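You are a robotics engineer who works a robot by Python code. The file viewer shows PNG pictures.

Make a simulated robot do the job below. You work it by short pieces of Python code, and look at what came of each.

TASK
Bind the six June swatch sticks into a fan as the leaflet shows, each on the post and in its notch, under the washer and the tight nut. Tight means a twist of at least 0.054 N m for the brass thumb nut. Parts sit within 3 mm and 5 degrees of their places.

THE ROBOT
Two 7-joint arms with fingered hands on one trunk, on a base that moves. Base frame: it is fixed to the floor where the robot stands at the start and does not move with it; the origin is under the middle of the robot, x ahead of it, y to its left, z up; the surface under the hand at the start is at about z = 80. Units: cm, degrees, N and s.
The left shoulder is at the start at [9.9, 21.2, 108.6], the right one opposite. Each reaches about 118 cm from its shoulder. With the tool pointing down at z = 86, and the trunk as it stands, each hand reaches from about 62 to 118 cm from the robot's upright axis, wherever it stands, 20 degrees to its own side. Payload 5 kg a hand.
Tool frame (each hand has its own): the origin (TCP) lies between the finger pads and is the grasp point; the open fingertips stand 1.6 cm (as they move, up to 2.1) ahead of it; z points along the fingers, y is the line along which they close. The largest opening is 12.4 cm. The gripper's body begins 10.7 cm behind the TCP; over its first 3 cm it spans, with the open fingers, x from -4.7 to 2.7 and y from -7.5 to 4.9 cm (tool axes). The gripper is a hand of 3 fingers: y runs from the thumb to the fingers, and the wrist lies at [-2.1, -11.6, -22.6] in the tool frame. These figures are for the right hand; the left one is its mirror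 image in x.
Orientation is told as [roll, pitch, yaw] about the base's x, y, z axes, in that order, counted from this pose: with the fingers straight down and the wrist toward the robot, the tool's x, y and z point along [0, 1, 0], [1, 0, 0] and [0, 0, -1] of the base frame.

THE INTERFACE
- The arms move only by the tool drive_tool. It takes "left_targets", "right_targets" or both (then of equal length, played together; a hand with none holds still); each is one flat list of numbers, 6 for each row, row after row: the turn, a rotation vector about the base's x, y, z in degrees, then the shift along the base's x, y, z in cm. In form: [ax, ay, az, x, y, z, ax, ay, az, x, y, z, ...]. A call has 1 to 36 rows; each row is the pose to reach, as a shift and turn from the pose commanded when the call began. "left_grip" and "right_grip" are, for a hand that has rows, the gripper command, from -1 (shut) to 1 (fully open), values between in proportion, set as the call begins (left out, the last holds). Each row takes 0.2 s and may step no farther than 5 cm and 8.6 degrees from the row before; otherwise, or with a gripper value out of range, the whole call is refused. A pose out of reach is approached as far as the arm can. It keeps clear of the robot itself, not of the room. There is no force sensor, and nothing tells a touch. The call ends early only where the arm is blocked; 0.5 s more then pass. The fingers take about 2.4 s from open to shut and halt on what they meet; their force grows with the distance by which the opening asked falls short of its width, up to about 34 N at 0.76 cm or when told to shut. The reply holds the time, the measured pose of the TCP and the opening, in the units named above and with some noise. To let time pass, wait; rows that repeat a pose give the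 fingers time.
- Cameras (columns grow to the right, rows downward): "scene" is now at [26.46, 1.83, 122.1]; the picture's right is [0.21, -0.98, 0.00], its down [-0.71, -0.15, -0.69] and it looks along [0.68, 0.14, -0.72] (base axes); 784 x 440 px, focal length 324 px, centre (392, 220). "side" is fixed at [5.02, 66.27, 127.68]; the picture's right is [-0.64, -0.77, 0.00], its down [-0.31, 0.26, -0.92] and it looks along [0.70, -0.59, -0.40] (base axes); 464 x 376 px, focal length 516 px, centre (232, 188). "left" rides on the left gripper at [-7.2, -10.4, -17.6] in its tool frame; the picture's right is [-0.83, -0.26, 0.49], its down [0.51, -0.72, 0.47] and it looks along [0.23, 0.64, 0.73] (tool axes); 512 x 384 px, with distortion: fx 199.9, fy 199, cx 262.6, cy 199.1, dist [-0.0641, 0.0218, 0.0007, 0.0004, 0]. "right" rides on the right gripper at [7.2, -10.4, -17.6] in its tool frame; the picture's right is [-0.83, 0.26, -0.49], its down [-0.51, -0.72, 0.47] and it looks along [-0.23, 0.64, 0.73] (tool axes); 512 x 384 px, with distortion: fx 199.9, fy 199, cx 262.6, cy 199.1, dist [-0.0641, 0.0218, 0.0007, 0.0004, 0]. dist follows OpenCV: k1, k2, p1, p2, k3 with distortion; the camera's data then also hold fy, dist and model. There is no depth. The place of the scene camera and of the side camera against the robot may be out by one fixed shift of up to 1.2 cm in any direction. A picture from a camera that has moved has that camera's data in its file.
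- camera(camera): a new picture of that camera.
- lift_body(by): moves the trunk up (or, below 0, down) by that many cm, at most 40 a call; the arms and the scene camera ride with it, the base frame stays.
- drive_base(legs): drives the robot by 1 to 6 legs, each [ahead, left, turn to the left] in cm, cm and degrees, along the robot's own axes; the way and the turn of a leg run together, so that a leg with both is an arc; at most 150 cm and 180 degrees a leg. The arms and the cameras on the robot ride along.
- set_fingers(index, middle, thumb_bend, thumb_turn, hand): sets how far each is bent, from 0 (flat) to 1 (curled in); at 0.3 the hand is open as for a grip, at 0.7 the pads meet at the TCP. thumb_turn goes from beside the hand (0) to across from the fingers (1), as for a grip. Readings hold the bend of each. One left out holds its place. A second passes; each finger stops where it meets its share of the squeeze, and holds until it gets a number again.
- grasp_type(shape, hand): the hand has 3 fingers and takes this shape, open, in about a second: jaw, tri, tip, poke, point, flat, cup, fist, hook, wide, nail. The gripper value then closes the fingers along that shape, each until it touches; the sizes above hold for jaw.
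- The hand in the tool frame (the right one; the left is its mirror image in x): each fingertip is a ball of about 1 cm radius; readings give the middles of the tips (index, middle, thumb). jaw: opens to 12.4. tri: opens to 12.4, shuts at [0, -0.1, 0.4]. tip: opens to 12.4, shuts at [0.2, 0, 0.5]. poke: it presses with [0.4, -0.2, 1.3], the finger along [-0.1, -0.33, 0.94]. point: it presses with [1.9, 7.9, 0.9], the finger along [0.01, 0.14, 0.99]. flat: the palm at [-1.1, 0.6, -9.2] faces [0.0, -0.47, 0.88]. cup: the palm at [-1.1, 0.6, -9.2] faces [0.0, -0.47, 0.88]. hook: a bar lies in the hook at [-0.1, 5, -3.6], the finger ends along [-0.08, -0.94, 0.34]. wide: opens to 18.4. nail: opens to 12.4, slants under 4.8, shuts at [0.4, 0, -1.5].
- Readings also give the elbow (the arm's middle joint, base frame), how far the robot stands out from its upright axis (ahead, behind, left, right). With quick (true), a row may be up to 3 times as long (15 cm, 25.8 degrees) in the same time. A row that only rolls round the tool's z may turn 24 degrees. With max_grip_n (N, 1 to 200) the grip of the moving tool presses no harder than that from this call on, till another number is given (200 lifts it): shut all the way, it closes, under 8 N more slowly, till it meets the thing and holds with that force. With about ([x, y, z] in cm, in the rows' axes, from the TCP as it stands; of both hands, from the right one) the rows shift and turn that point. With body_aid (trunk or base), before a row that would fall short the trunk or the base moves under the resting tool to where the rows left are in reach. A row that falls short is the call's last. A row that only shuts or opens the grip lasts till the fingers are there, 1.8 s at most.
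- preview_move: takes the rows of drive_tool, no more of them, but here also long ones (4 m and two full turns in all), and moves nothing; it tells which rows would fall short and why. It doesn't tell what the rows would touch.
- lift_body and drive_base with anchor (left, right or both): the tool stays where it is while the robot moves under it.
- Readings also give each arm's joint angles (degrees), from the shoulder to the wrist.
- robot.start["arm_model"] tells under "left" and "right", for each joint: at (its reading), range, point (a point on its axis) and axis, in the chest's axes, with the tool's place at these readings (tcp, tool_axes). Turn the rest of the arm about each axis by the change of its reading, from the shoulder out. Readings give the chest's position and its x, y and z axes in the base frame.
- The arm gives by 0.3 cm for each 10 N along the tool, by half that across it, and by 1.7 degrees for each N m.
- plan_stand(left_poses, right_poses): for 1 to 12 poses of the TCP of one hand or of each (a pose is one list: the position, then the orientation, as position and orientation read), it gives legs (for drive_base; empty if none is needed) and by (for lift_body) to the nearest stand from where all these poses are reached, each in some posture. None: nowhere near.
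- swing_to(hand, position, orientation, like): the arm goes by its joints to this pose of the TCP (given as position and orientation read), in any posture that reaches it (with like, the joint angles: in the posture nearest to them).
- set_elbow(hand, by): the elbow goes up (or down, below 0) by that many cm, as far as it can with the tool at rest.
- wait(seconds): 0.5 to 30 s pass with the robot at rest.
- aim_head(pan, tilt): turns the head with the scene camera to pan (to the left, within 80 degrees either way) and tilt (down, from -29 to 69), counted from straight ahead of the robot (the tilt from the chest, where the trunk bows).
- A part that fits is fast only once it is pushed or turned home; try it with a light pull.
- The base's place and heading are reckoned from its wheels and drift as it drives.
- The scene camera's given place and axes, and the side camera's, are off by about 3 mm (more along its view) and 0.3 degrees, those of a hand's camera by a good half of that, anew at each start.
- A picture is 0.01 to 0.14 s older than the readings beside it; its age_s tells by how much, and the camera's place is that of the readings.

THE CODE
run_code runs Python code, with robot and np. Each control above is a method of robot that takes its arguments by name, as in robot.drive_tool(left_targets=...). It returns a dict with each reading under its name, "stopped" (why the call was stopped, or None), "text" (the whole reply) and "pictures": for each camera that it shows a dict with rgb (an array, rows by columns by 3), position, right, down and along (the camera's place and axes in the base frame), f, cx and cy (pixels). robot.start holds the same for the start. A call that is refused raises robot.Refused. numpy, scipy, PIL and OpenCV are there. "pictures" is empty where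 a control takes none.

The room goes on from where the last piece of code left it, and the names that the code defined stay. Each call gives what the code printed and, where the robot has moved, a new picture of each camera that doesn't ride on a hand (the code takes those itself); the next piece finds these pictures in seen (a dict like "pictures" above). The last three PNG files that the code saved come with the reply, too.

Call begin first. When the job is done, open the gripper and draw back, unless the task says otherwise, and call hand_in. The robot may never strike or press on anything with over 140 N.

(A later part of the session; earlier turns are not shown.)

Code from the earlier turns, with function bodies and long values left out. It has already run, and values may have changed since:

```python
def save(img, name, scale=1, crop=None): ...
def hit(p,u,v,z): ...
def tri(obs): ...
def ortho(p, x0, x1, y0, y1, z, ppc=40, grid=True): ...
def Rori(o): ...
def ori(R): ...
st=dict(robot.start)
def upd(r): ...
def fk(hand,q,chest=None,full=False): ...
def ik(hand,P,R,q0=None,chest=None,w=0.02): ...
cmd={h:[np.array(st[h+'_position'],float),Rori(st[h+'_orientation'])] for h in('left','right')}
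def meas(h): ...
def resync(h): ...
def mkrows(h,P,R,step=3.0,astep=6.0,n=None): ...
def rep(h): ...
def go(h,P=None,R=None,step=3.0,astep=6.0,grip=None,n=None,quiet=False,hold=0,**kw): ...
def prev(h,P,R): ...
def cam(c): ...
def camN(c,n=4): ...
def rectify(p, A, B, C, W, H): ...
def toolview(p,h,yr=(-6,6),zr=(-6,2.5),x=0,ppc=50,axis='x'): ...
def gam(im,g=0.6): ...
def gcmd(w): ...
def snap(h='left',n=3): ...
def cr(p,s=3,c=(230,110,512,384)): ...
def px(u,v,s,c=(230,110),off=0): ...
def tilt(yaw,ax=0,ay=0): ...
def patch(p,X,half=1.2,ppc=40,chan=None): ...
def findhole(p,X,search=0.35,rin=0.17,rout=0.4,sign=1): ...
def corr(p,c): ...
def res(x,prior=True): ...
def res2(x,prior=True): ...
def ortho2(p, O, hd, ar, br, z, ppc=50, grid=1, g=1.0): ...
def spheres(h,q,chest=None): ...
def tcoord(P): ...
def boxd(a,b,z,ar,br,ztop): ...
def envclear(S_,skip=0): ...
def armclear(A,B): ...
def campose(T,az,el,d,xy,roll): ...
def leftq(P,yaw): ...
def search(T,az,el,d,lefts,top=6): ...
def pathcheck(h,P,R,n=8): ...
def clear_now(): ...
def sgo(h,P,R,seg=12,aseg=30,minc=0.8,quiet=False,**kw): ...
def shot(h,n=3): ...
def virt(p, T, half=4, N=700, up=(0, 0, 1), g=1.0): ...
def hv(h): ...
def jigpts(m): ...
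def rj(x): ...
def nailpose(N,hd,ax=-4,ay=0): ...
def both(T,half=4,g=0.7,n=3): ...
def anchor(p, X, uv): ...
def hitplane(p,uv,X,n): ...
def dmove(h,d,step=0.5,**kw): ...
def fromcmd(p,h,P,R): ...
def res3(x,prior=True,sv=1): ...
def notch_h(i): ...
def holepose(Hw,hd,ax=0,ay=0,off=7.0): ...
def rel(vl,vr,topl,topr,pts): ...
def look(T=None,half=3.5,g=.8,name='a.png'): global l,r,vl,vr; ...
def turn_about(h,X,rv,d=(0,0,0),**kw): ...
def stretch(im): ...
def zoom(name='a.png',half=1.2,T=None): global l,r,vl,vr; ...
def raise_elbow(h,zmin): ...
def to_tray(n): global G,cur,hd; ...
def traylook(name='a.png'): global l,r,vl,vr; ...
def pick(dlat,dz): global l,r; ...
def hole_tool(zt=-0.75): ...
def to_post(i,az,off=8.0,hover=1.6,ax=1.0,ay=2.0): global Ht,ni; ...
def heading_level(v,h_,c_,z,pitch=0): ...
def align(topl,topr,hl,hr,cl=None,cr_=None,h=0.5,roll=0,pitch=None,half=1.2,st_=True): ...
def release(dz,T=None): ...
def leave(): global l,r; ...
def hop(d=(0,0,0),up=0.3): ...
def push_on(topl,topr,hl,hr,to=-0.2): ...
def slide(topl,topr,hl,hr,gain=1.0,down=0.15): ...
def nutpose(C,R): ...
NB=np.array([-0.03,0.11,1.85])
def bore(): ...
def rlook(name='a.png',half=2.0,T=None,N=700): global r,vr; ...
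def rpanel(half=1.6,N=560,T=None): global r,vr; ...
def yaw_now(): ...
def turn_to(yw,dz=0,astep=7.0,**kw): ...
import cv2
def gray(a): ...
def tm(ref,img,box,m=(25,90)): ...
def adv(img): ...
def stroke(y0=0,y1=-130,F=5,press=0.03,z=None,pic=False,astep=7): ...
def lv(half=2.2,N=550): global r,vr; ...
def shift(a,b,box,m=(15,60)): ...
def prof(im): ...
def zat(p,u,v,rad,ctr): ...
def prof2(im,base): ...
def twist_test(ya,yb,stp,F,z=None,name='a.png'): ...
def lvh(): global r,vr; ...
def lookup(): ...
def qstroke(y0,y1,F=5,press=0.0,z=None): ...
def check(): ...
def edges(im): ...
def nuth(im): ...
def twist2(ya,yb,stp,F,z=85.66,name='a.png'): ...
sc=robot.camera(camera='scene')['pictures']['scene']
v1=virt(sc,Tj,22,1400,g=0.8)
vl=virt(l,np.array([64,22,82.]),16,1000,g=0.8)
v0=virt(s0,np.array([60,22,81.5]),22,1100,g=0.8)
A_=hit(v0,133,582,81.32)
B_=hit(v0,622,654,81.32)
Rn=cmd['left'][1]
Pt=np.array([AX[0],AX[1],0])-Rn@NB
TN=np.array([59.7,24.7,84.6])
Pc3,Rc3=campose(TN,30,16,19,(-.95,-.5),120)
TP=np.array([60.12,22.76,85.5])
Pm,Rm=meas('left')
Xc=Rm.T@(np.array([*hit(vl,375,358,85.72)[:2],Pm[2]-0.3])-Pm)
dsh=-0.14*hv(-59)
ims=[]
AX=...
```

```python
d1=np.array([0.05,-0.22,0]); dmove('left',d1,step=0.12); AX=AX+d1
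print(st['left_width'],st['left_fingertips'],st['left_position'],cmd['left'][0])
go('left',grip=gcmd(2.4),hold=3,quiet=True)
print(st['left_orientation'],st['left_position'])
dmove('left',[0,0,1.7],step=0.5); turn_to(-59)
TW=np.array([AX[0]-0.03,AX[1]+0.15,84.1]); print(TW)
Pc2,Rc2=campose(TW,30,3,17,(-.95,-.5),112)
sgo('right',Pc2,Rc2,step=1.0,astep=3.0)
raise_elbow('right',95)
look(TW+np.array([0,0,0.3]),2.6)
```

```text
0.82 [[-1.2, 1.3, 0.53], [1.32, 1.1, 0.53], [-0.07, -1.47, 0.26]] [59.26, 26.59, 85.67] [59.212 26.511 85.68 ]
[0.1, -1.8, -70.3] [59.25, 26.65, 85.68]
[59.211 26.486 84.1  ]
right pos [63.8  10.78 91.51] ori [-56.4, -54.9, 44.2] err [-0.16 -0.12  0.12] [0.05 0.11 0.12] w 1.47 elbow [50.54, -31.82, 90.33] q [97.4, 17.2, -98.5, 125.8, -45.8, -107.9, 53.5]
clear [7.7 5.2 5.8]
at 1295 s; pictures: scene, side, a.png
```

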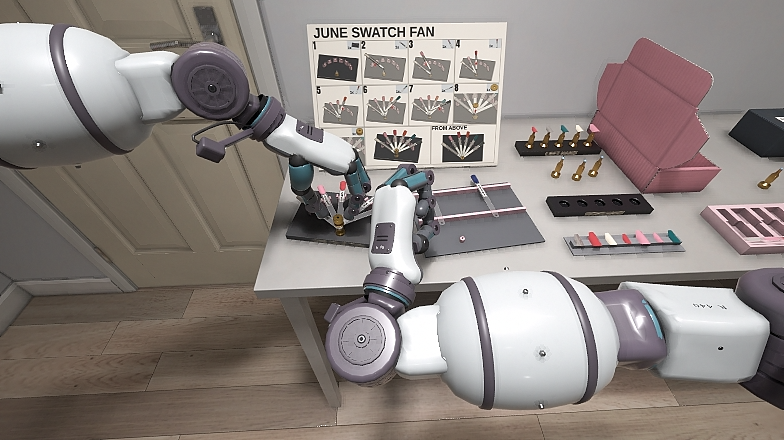

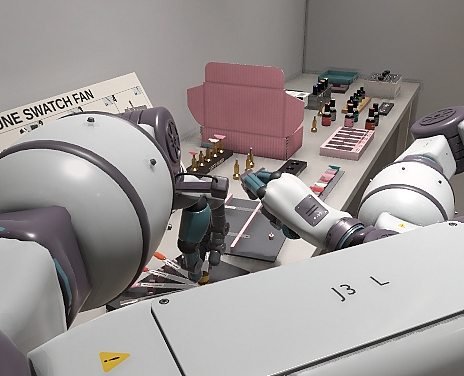

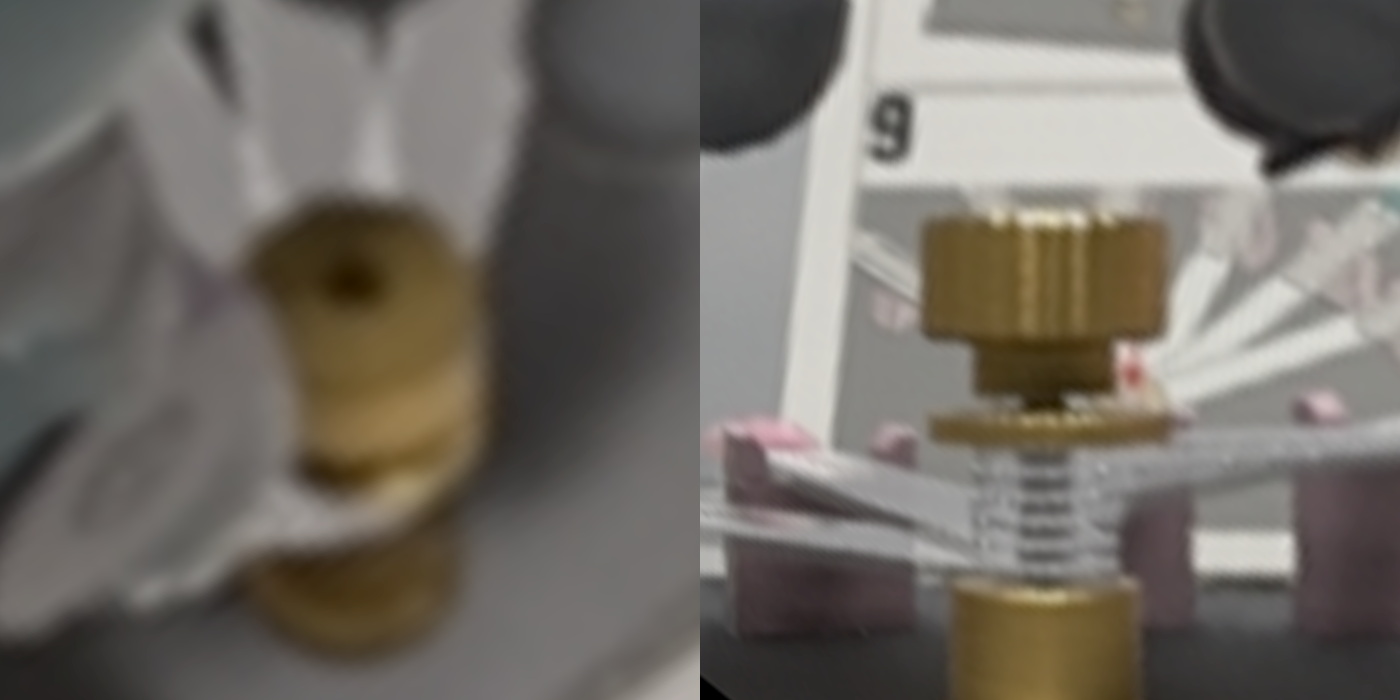

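```python
def twist3(ya,yb,stp,F,z=85.66,name='a.png'):
    dmove('left',[0,0,z+0.25-cmd['left'][0][2]],step=0.8)
    turn_to(ya)
    dmove('left',[0,0,-0.25],step=0.25)
    b_=lv()
    go('left',grip=-1,hold=8,max_grip_n=F,quiet=True)
    s_=[lv()]; lag=[]
    print(st['left_width'],st['left_fingertips'],st['left_position'],st['left_orientation'])
    for yw in np.arange(ya+stp,yb+stp/2,stp):
        turn_to(yw,astep=abs(stp)+0.1)
        s_.append(lv())
        tw=shift(b_,s_[-1],(400,400,500,520),m=(30,15)); n_=shift(b_,s_[-1],(150,450,380,520),m=(30,20))
        lag.append(st['left_orientation'][2]-yw)
        f_=np.array(st['left_fingertips'])
        print(yw,st['left_width'],st['left_fingertips'],st['left_orientation'],'tower',np.round(tw-n_,1),'post',np.round(n_,1))
        if f_[:2,1].min()<0.7 or abs(f_[2,0])>0.45: print('guard'); break
    go('left',grip=gcmd(2.4),hold=3,quiet=True)
    s_.append(lv()); print('mean lag',np.mean(lag),'after release',st['left_orientation'],yaw_now())
    sp=np.vstack([prof2(i,b_) for i in [b_]+s_])
    sp=cv2.resize(sp,(1100,550),interpolation=cv2.INTER_NEAREST)
    save(np.vstack([sp,np.hstack([b_,s_[-1]])]),name)
    return b_,s_
b3_,s3_=twist3(-32,-72,-4,16)
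```

```text
0.69 [[-1.24, 1.17, 0.47], [1.36, 1.02, 0.44], [0.0, -1.45, 0.29]] [59.06, 26.62, 85.63] [0.0, -2.0, -31.9]
-36.0 0.69 [[-1.24, 1.17, 0.47], [1.36, 1.02, 0.44], [0.0, -1.45, 0.29]] [0.1, -1.9, -36.0] tower [-1.   0.4] post [ 1.4 -1.1]
-40.0 0.69 [[-1.34, 1.36, 0.53], [1.36, 1.02, 0.44], [-0.14, -1.49, 0.38]] [0.0, -1.9, -39.8] tower [-0.2  0.7] post [ 0.8 -1.4]
-44.0 0.66 [[-1.34, 1.36, 0.53], [1.31, 0.89, 0.35], [-0.1, -1.47, 0.24]] [0.1, -1.9, -43.9] tower [-2.   0.2] post [ 0.2 -0.2]
-48.0 0.51 [[-1.32, 1.3, 0.67], [1.31, 0.89, 0.35], [-0.07, -1.35, 0.24]] [0.0, -2.0, -48.1] tower [-0.1  0.8] post [-0.9 -2.2]
-52.0 0.57 [[-1.34, 1.31, 0.49], [1.35, 0.81, 0.31], [-0.2, -1.37, 0.25]] [0.1, -2.0, -52.0] tower [0.6 1.5] post [-1.  -3.2]
-56.0 0.54 [[-1.34, 1.31, 0.49], [1.32, 0.76, 0.34], [-0.2, -1.37, 0.25]] [0.1, -1.9, -55.9] tower [0.4 0.6] post [-2.5 -0.2]
-60.0 0.54 [[-1.34, 1.31, 0.49], [1.32, 0.76, 0.34], [-0.31, -1.43, 0.28]] [0.1, -1.9, -60.1] tower [1.4 1.5] post [-0.9 -2. ]
-64.0 0.53 [[-1.34, 1.31, 0.49], [1.29, 0.65, 0.33], [-0.31, -1.43, 0.28]] [0.1, -2.0, -63.9] tower [1.3 1.7] post [-1.  -3.1]
guard
mean lag 0.03750000000000053 after release [0.1, -2.0, -63.9] -63.999999999999986
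at 1307 s; pictures: scene, side, a.png
```

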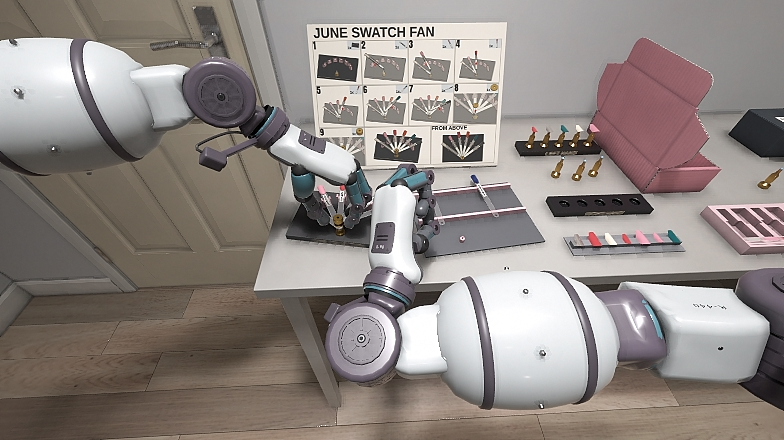

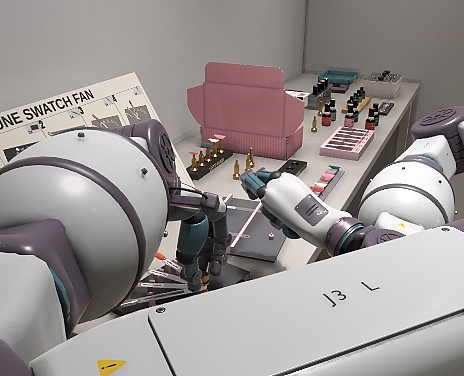

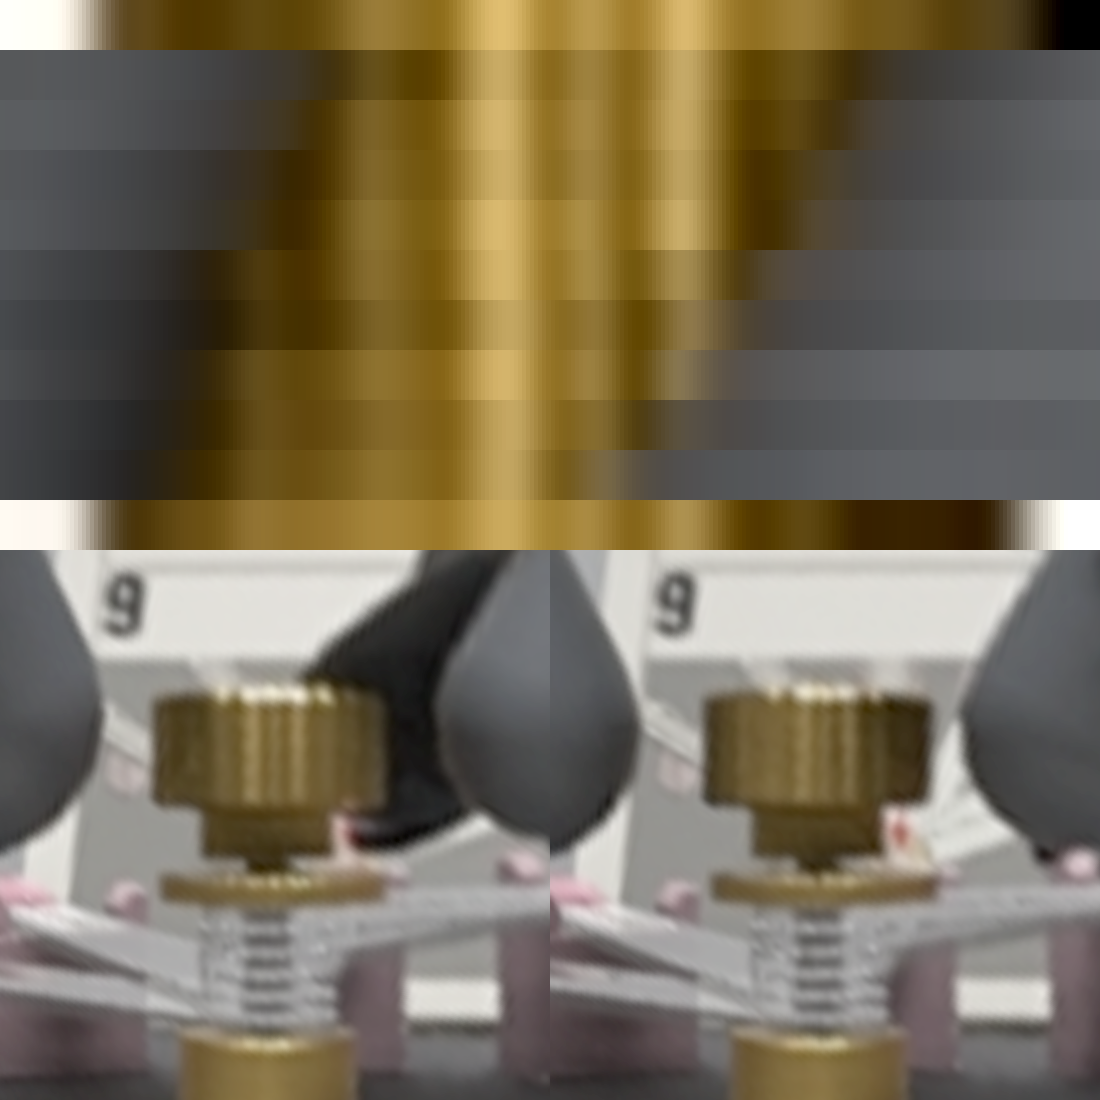

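```python
go('left',grip=gcmd(3.2),hold=2,quiet=True)
dmove('left',[0,0,3],step=0.6)
dmove('left',[0,0,6],step=1.5)
sgo('left',cmd['left'][0]+np.array([-4,14,7]),tilt(-50,0,0))
sgo('right',cmd['right'][0]+np.array([0,-2,7]),cmd['right'][1])
Tj=TW+4.5*hv(12)+np.array([0,0,-0.8])
Pc4,Rc4=campose(Tj,15,62,21,(-.45,-.35),110)
o_=ik('right',Pc4,Rc4); S_=spheres('right',o_[0]); print(Pc4,o_[1],envclear(S_,0).min(),armclear(spheres('left',st['left_joint angles']),S_))
```

```text
left pos [ 55.19  40.58 101.64] ori [0.0, -0.2, -50.2] err [-0.    0.07 -0.02] [-0.15 -0.13 -0.2 ] w 3.21 elbow [10.6, 68.9, 112.82] q [121.4, 92.6, -70.6, 121.4, 111.8, -68.9, -21.1]
clear [22.9  5.3 19.7]
right pos [63.72  8.73 98.39] ori [-56.0, -54.8, 43.9] err [-0.24 -0.17 -0.  ] [0.15 0.34 0.14] w 1.47 elbow [51.67, -33.23, 92.68] q [100.7, 19.2, -92.4, 132.1, -40.7, -108.2, 47.8]
clear [22.7 11.2 20.6]
[70.884 17.748 90.139] 0.0008756502582041358 3.477932626596547 6.455105015067343
at 1314 s; pictures: scene, side
```

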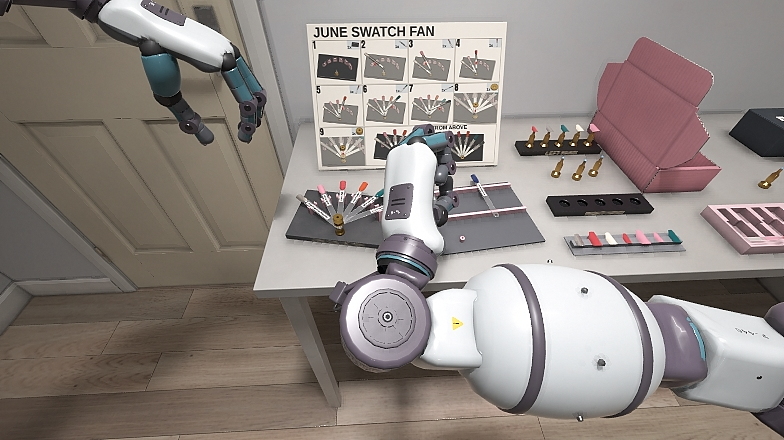

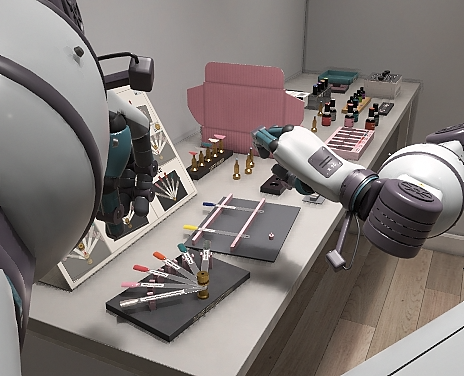

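```python
Pc4,Rc4=campose(Tj,15,52,23,(-.55,-.4),110)
o_=ik('right',Pc4,Rc4); S_=spheres('right',o_[0]); print(Pc4,o_[1],envclear(S_,0).min(),armclear(spheres('left',st['left_joint angles']),S_))
sgo('right',Pc4+np.array([-1,-1,4]),Rc4,minc=3)
sgo('right',Pc4,Rc4,minc=3)
r=shot('right',6)
vv=virt(r,Tj,11.5,1500,g=0.8); save(vv['rgb'][200:1250],'a.png')
```

```text
[68.413 15.802 93.358] 0.001007549703346481 6.719631391100349 9.79168877562717
right pos [67.36 14.72 97.2 ] ori [-46.3, 6.2, 38.4] err [-0.05 -0.08 -0.16] [ 0.1  -0.13  0.08] w 1.47 elbow [38.9, -2.57, 79.62] q [73.8, -20.0, -42.1, 110.0, -31.4, -115.2, -32.0]
clear [22.7 11.1 11.1]
right pos [68.4  15.79 93.2 ] ori [-46.4, 6.2, 38.4] err [-0.01 -0.01 -0.16] [ 0.02 -0.2   0.09] w 1.47 elbow [40.19, -6.26, 78.71] q [74.5, -15.2, -46.4, 107.8, -26.0, -113.4, -24.1]
clear [22.9 10.   9.9]
at 1319 s; pictures: scene, side, a.png
```

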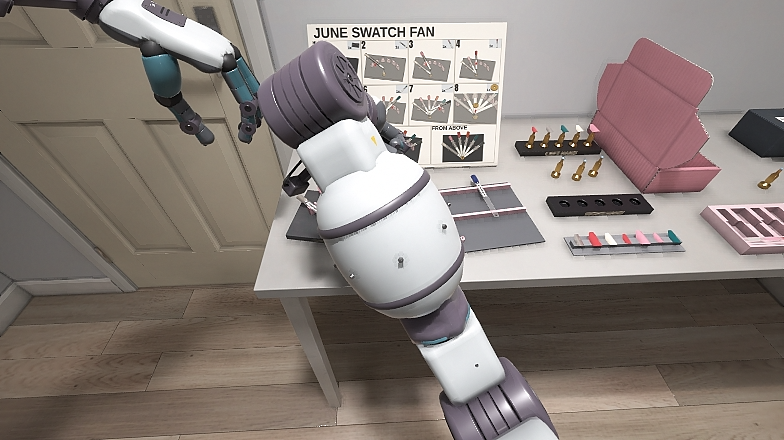

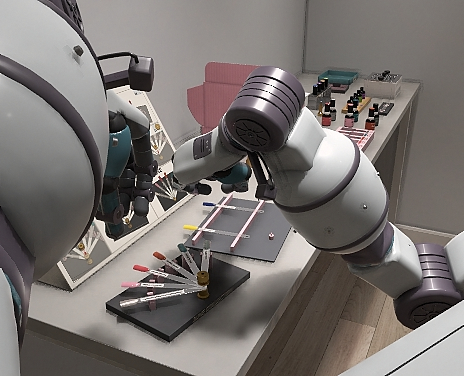

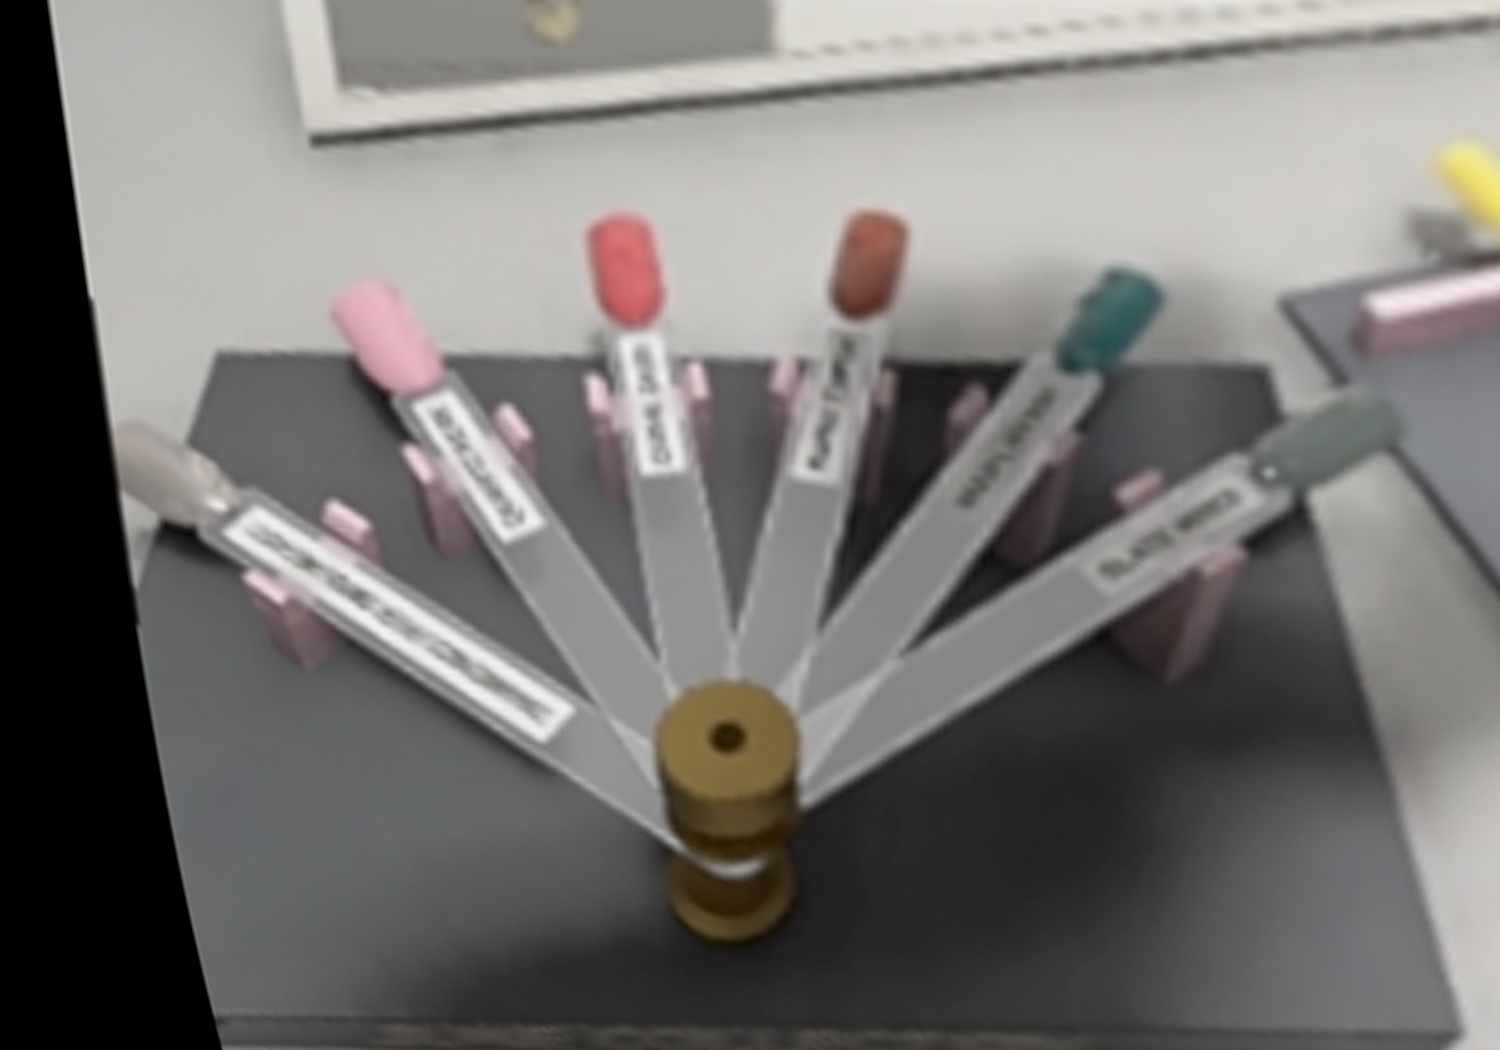

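```python
sgo('right',Pc4+np.array([-2,-3,7]),Rc4,minc=3)
sgo('right',[62,-8,104],Rori([-45,-10,35]),minc=3)
sgo('right',[58,-28,104],Rori([-40,-10,20]),minc=3)
go('right',grip=1,hold=3,quiet=True)
go('left',grip=1,hold=3,quiet=True,max_grip_n=200)
upd(robot.wait(seconds=2))
print(clear_now(),st['left_width'],st['right_width'])
sc=robot.camera(camera='scene')['pictures']['scene']
v1=virt(sc,np.array([68.0,16,83]),24,1400,g=0.8); save(v1['rgb'][100:1100],'a.png')
```

```text
Traceback (most recent call last):
  File "code159", line 1, in <module>
    sgo('right',Pc4+np.array([-2,-3,7]),Rc4,minc=3)
    ~~~^^^^^^^^^^^^^^^^^^^^^^^^^^^^^^^^^^^^^^^^^^^^
  File "code21", line 21, in sgo
    if c[0]<minc or c[1]<minc or c[2]>0.3: raise RuntimeError('path check %s at t=%.2f: %s'%(h,t,np.round(c,1)))
                                           ^^^^^^^^^^^^^^^^^^^^^^^^^^^^^^^^^^^^^^^^^^^^^^^^^^^^^^^^^^^^^^^^^^^^^
RuntimeError: path check right at t=1.00: [ 8.5 10.7  0.7]
at 1319 s; pictures: none, as the robot has not moved
```

```python
sgo('right',Pc4+np.array([-1,-1,4]),Rc4,minc=3)
sgo('right',[64,6,100],Rori([-50,-35,38]),minc=3)
sgo('right',[66,-14,105],Rori([-50,-30,38]),minc=3)
sgo('right',[62,-32,106],Rori([-50,-30,38]),minc=3)
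go('right',grip=1,hold=3,quiet=True)
go('left',grip=1,hold=3,quiet=True,max_grip_n=200)
upd(robot.wait(seconds=2))
print(clear_now(),st['left_width'],st['right_width'])
sc=robot.camera(camera='scene')['pictures']['scene']
v1=virt(sc,np.array([68.0,16,83]),24,1400,g=0.8); save(v1['rgb'][100:1100],'a.png')
```

```text
right pos [67.5  14.8  97.26] ori [-46.4, 6.2, 38.4] err [ 0.09 -0.   -0.1 ] [ 0.02 -0.2   0.09] w 1.47 elbow [39.38, -2.49, 79.24] q [73.9, -20.1, -42.0, 109.8, -31.6, -115.1, -32.1]
clear [22.8 11.3 11.1]
right pos [64.08  5.8  99.93] ori [-49.6, -34.8, 38.1] err [ 0.08 -0.2  -0.07] [0.14 0.36 0.33] w 1.47 elbow [40.0, -24.67, 75.24] q [72.1, 7.7, -56.0, 135.8, -34.5, -97.5, 3.7]
clear [22.7 15.6 22.4]
Traceback (most recent call last):
  File "code160", line 3, in <module>
    sgo('right',[66,-14,105],Rori([-50,-30,38]),minc=3)
    ~~~^^^^^^^^^^^^^^^^^^^^^^^^^^^^^^^^^^^^^^^^^^^^^^^^
  File "code21", line 21, in sgo
    if c[0]<minc or c[1]<minc or c[2]>0.3: raise RuntimeError('path check %s at t=%.2f: %s'%(h,t,np.round(c,1)))
                                           ^^^^^^^^^^^^^^^^^^^^^^^^^^^^^^^^^^^^^^^^^^^^^^^^^^^^^^^^^^^^^^^^^^^^^
RuntimeError: path check right at t=1.00: [19.4 34.7  1.5]
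at 1325 s; pictures: scene, side
```

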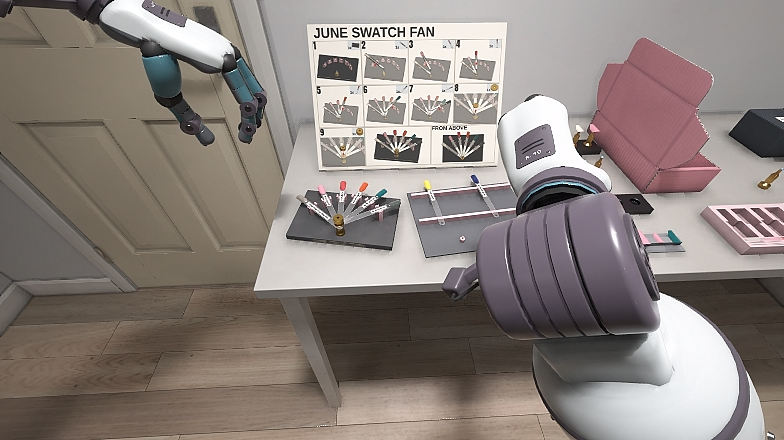

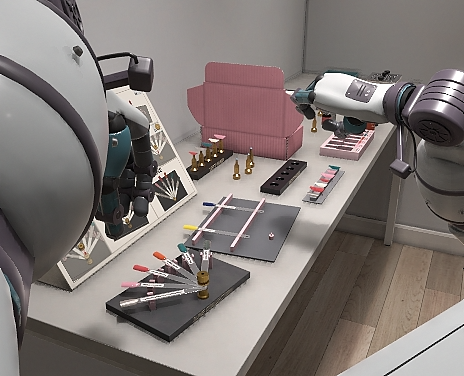

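```python
try:
    sgo('right',[70,-6,104],Rori([-50,-30,38]),minc=3)
except RuntimeError as e: print(e)
go('right',grip=1,hold=3,quiet=True)
go('left',grip=1,hold=3,quiet=True,max_grip_n=200)
upd(robot.wait(seconds=2))
print(clear_now(),st['left_width'],st['right_width'],st['left_position'],st['right_position'])
sc=robot.camera(camera='scene')['pictures']['scene']
v1=virt(sc,np.array([68.0,18,83]),22,1400,g=0.8); save(v1['rgb'][100:1100],'a.png')
```

```text
right pos [ 69.7   -6.28 103.95] ori [-50.0, -30.2, 37.8] err [-0.3  -0.28 -0.05] [ 0.12 -0.16 -0.2 ] w 1.47 elbow [41.5, -33.68, 78.7] q [75.4, 17.9, -39.5, 137.9, -14.0, -95.7, -2.5]
clear [22.7 18.8 33.3]
[22.9 18.9 33.3] 11.77 12.35 [55.17, 40.5, 101.62] [69.74, -6.31, 103.92]
at 1335 s; pictures: scene, side, a.png
```

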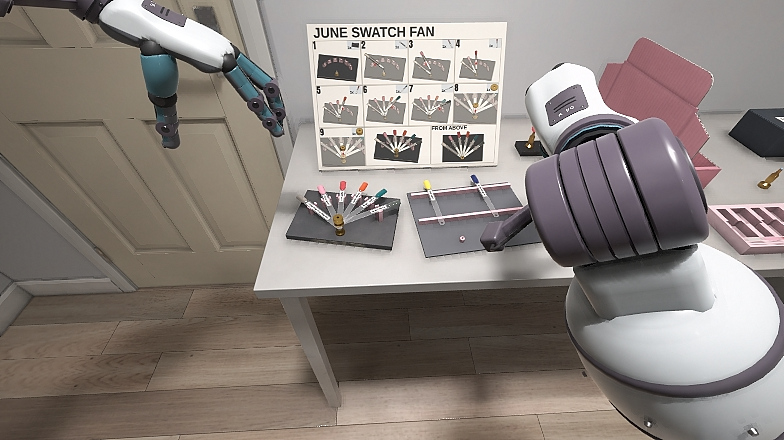

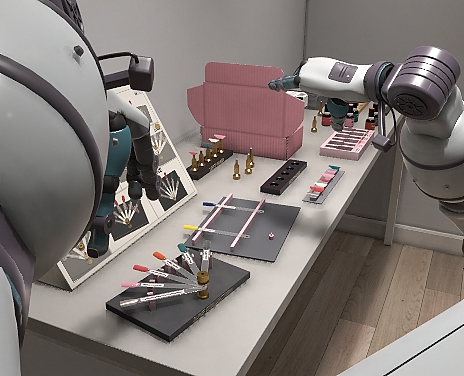

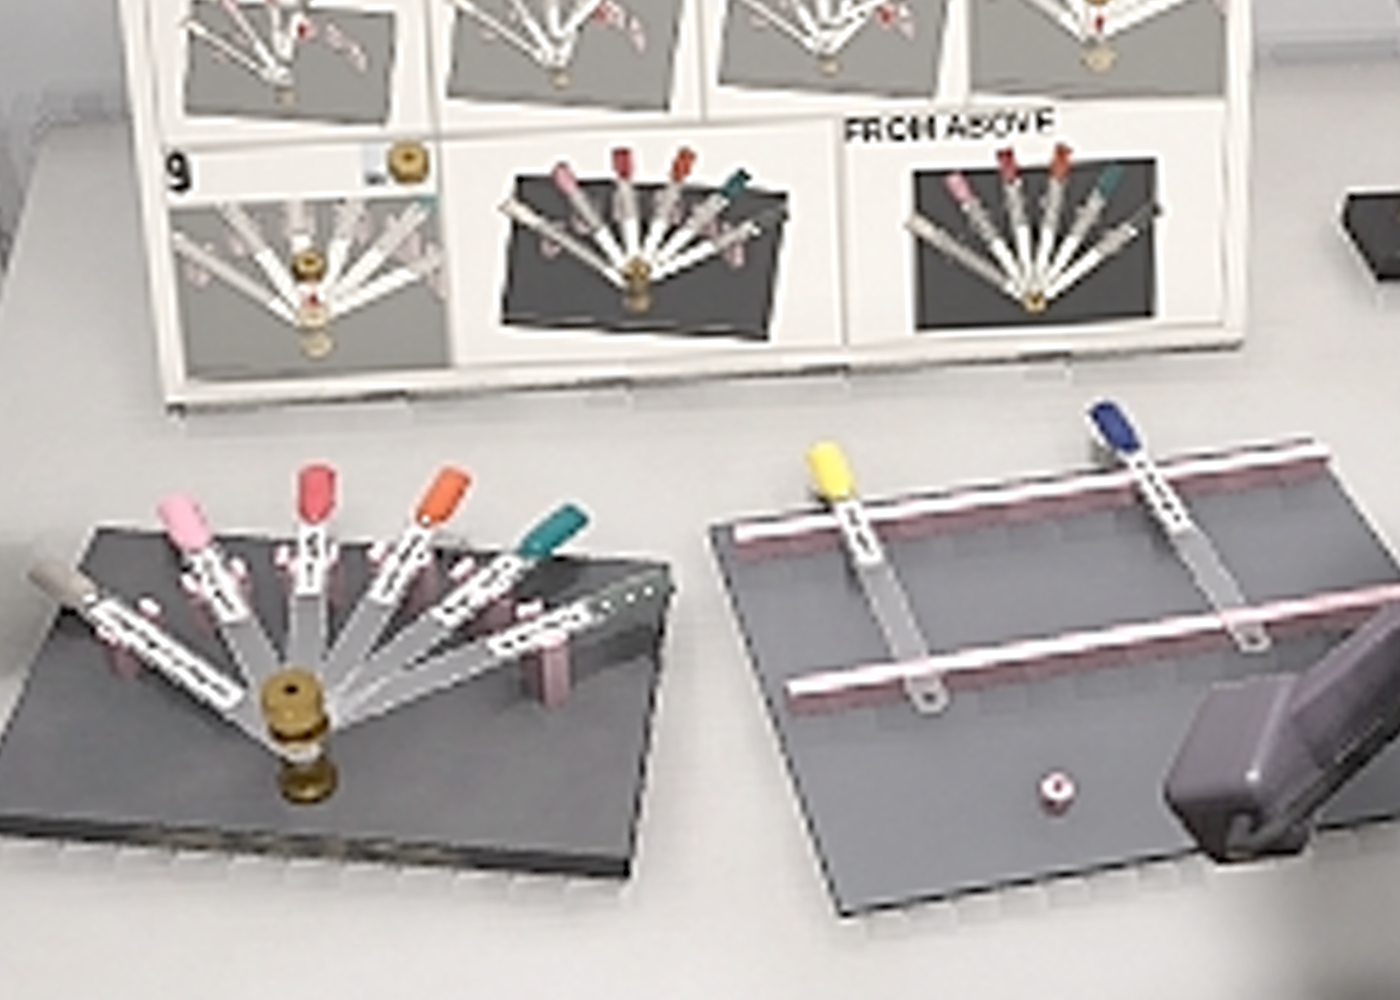

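Request:
hand_in()

```text
Handed in.
```

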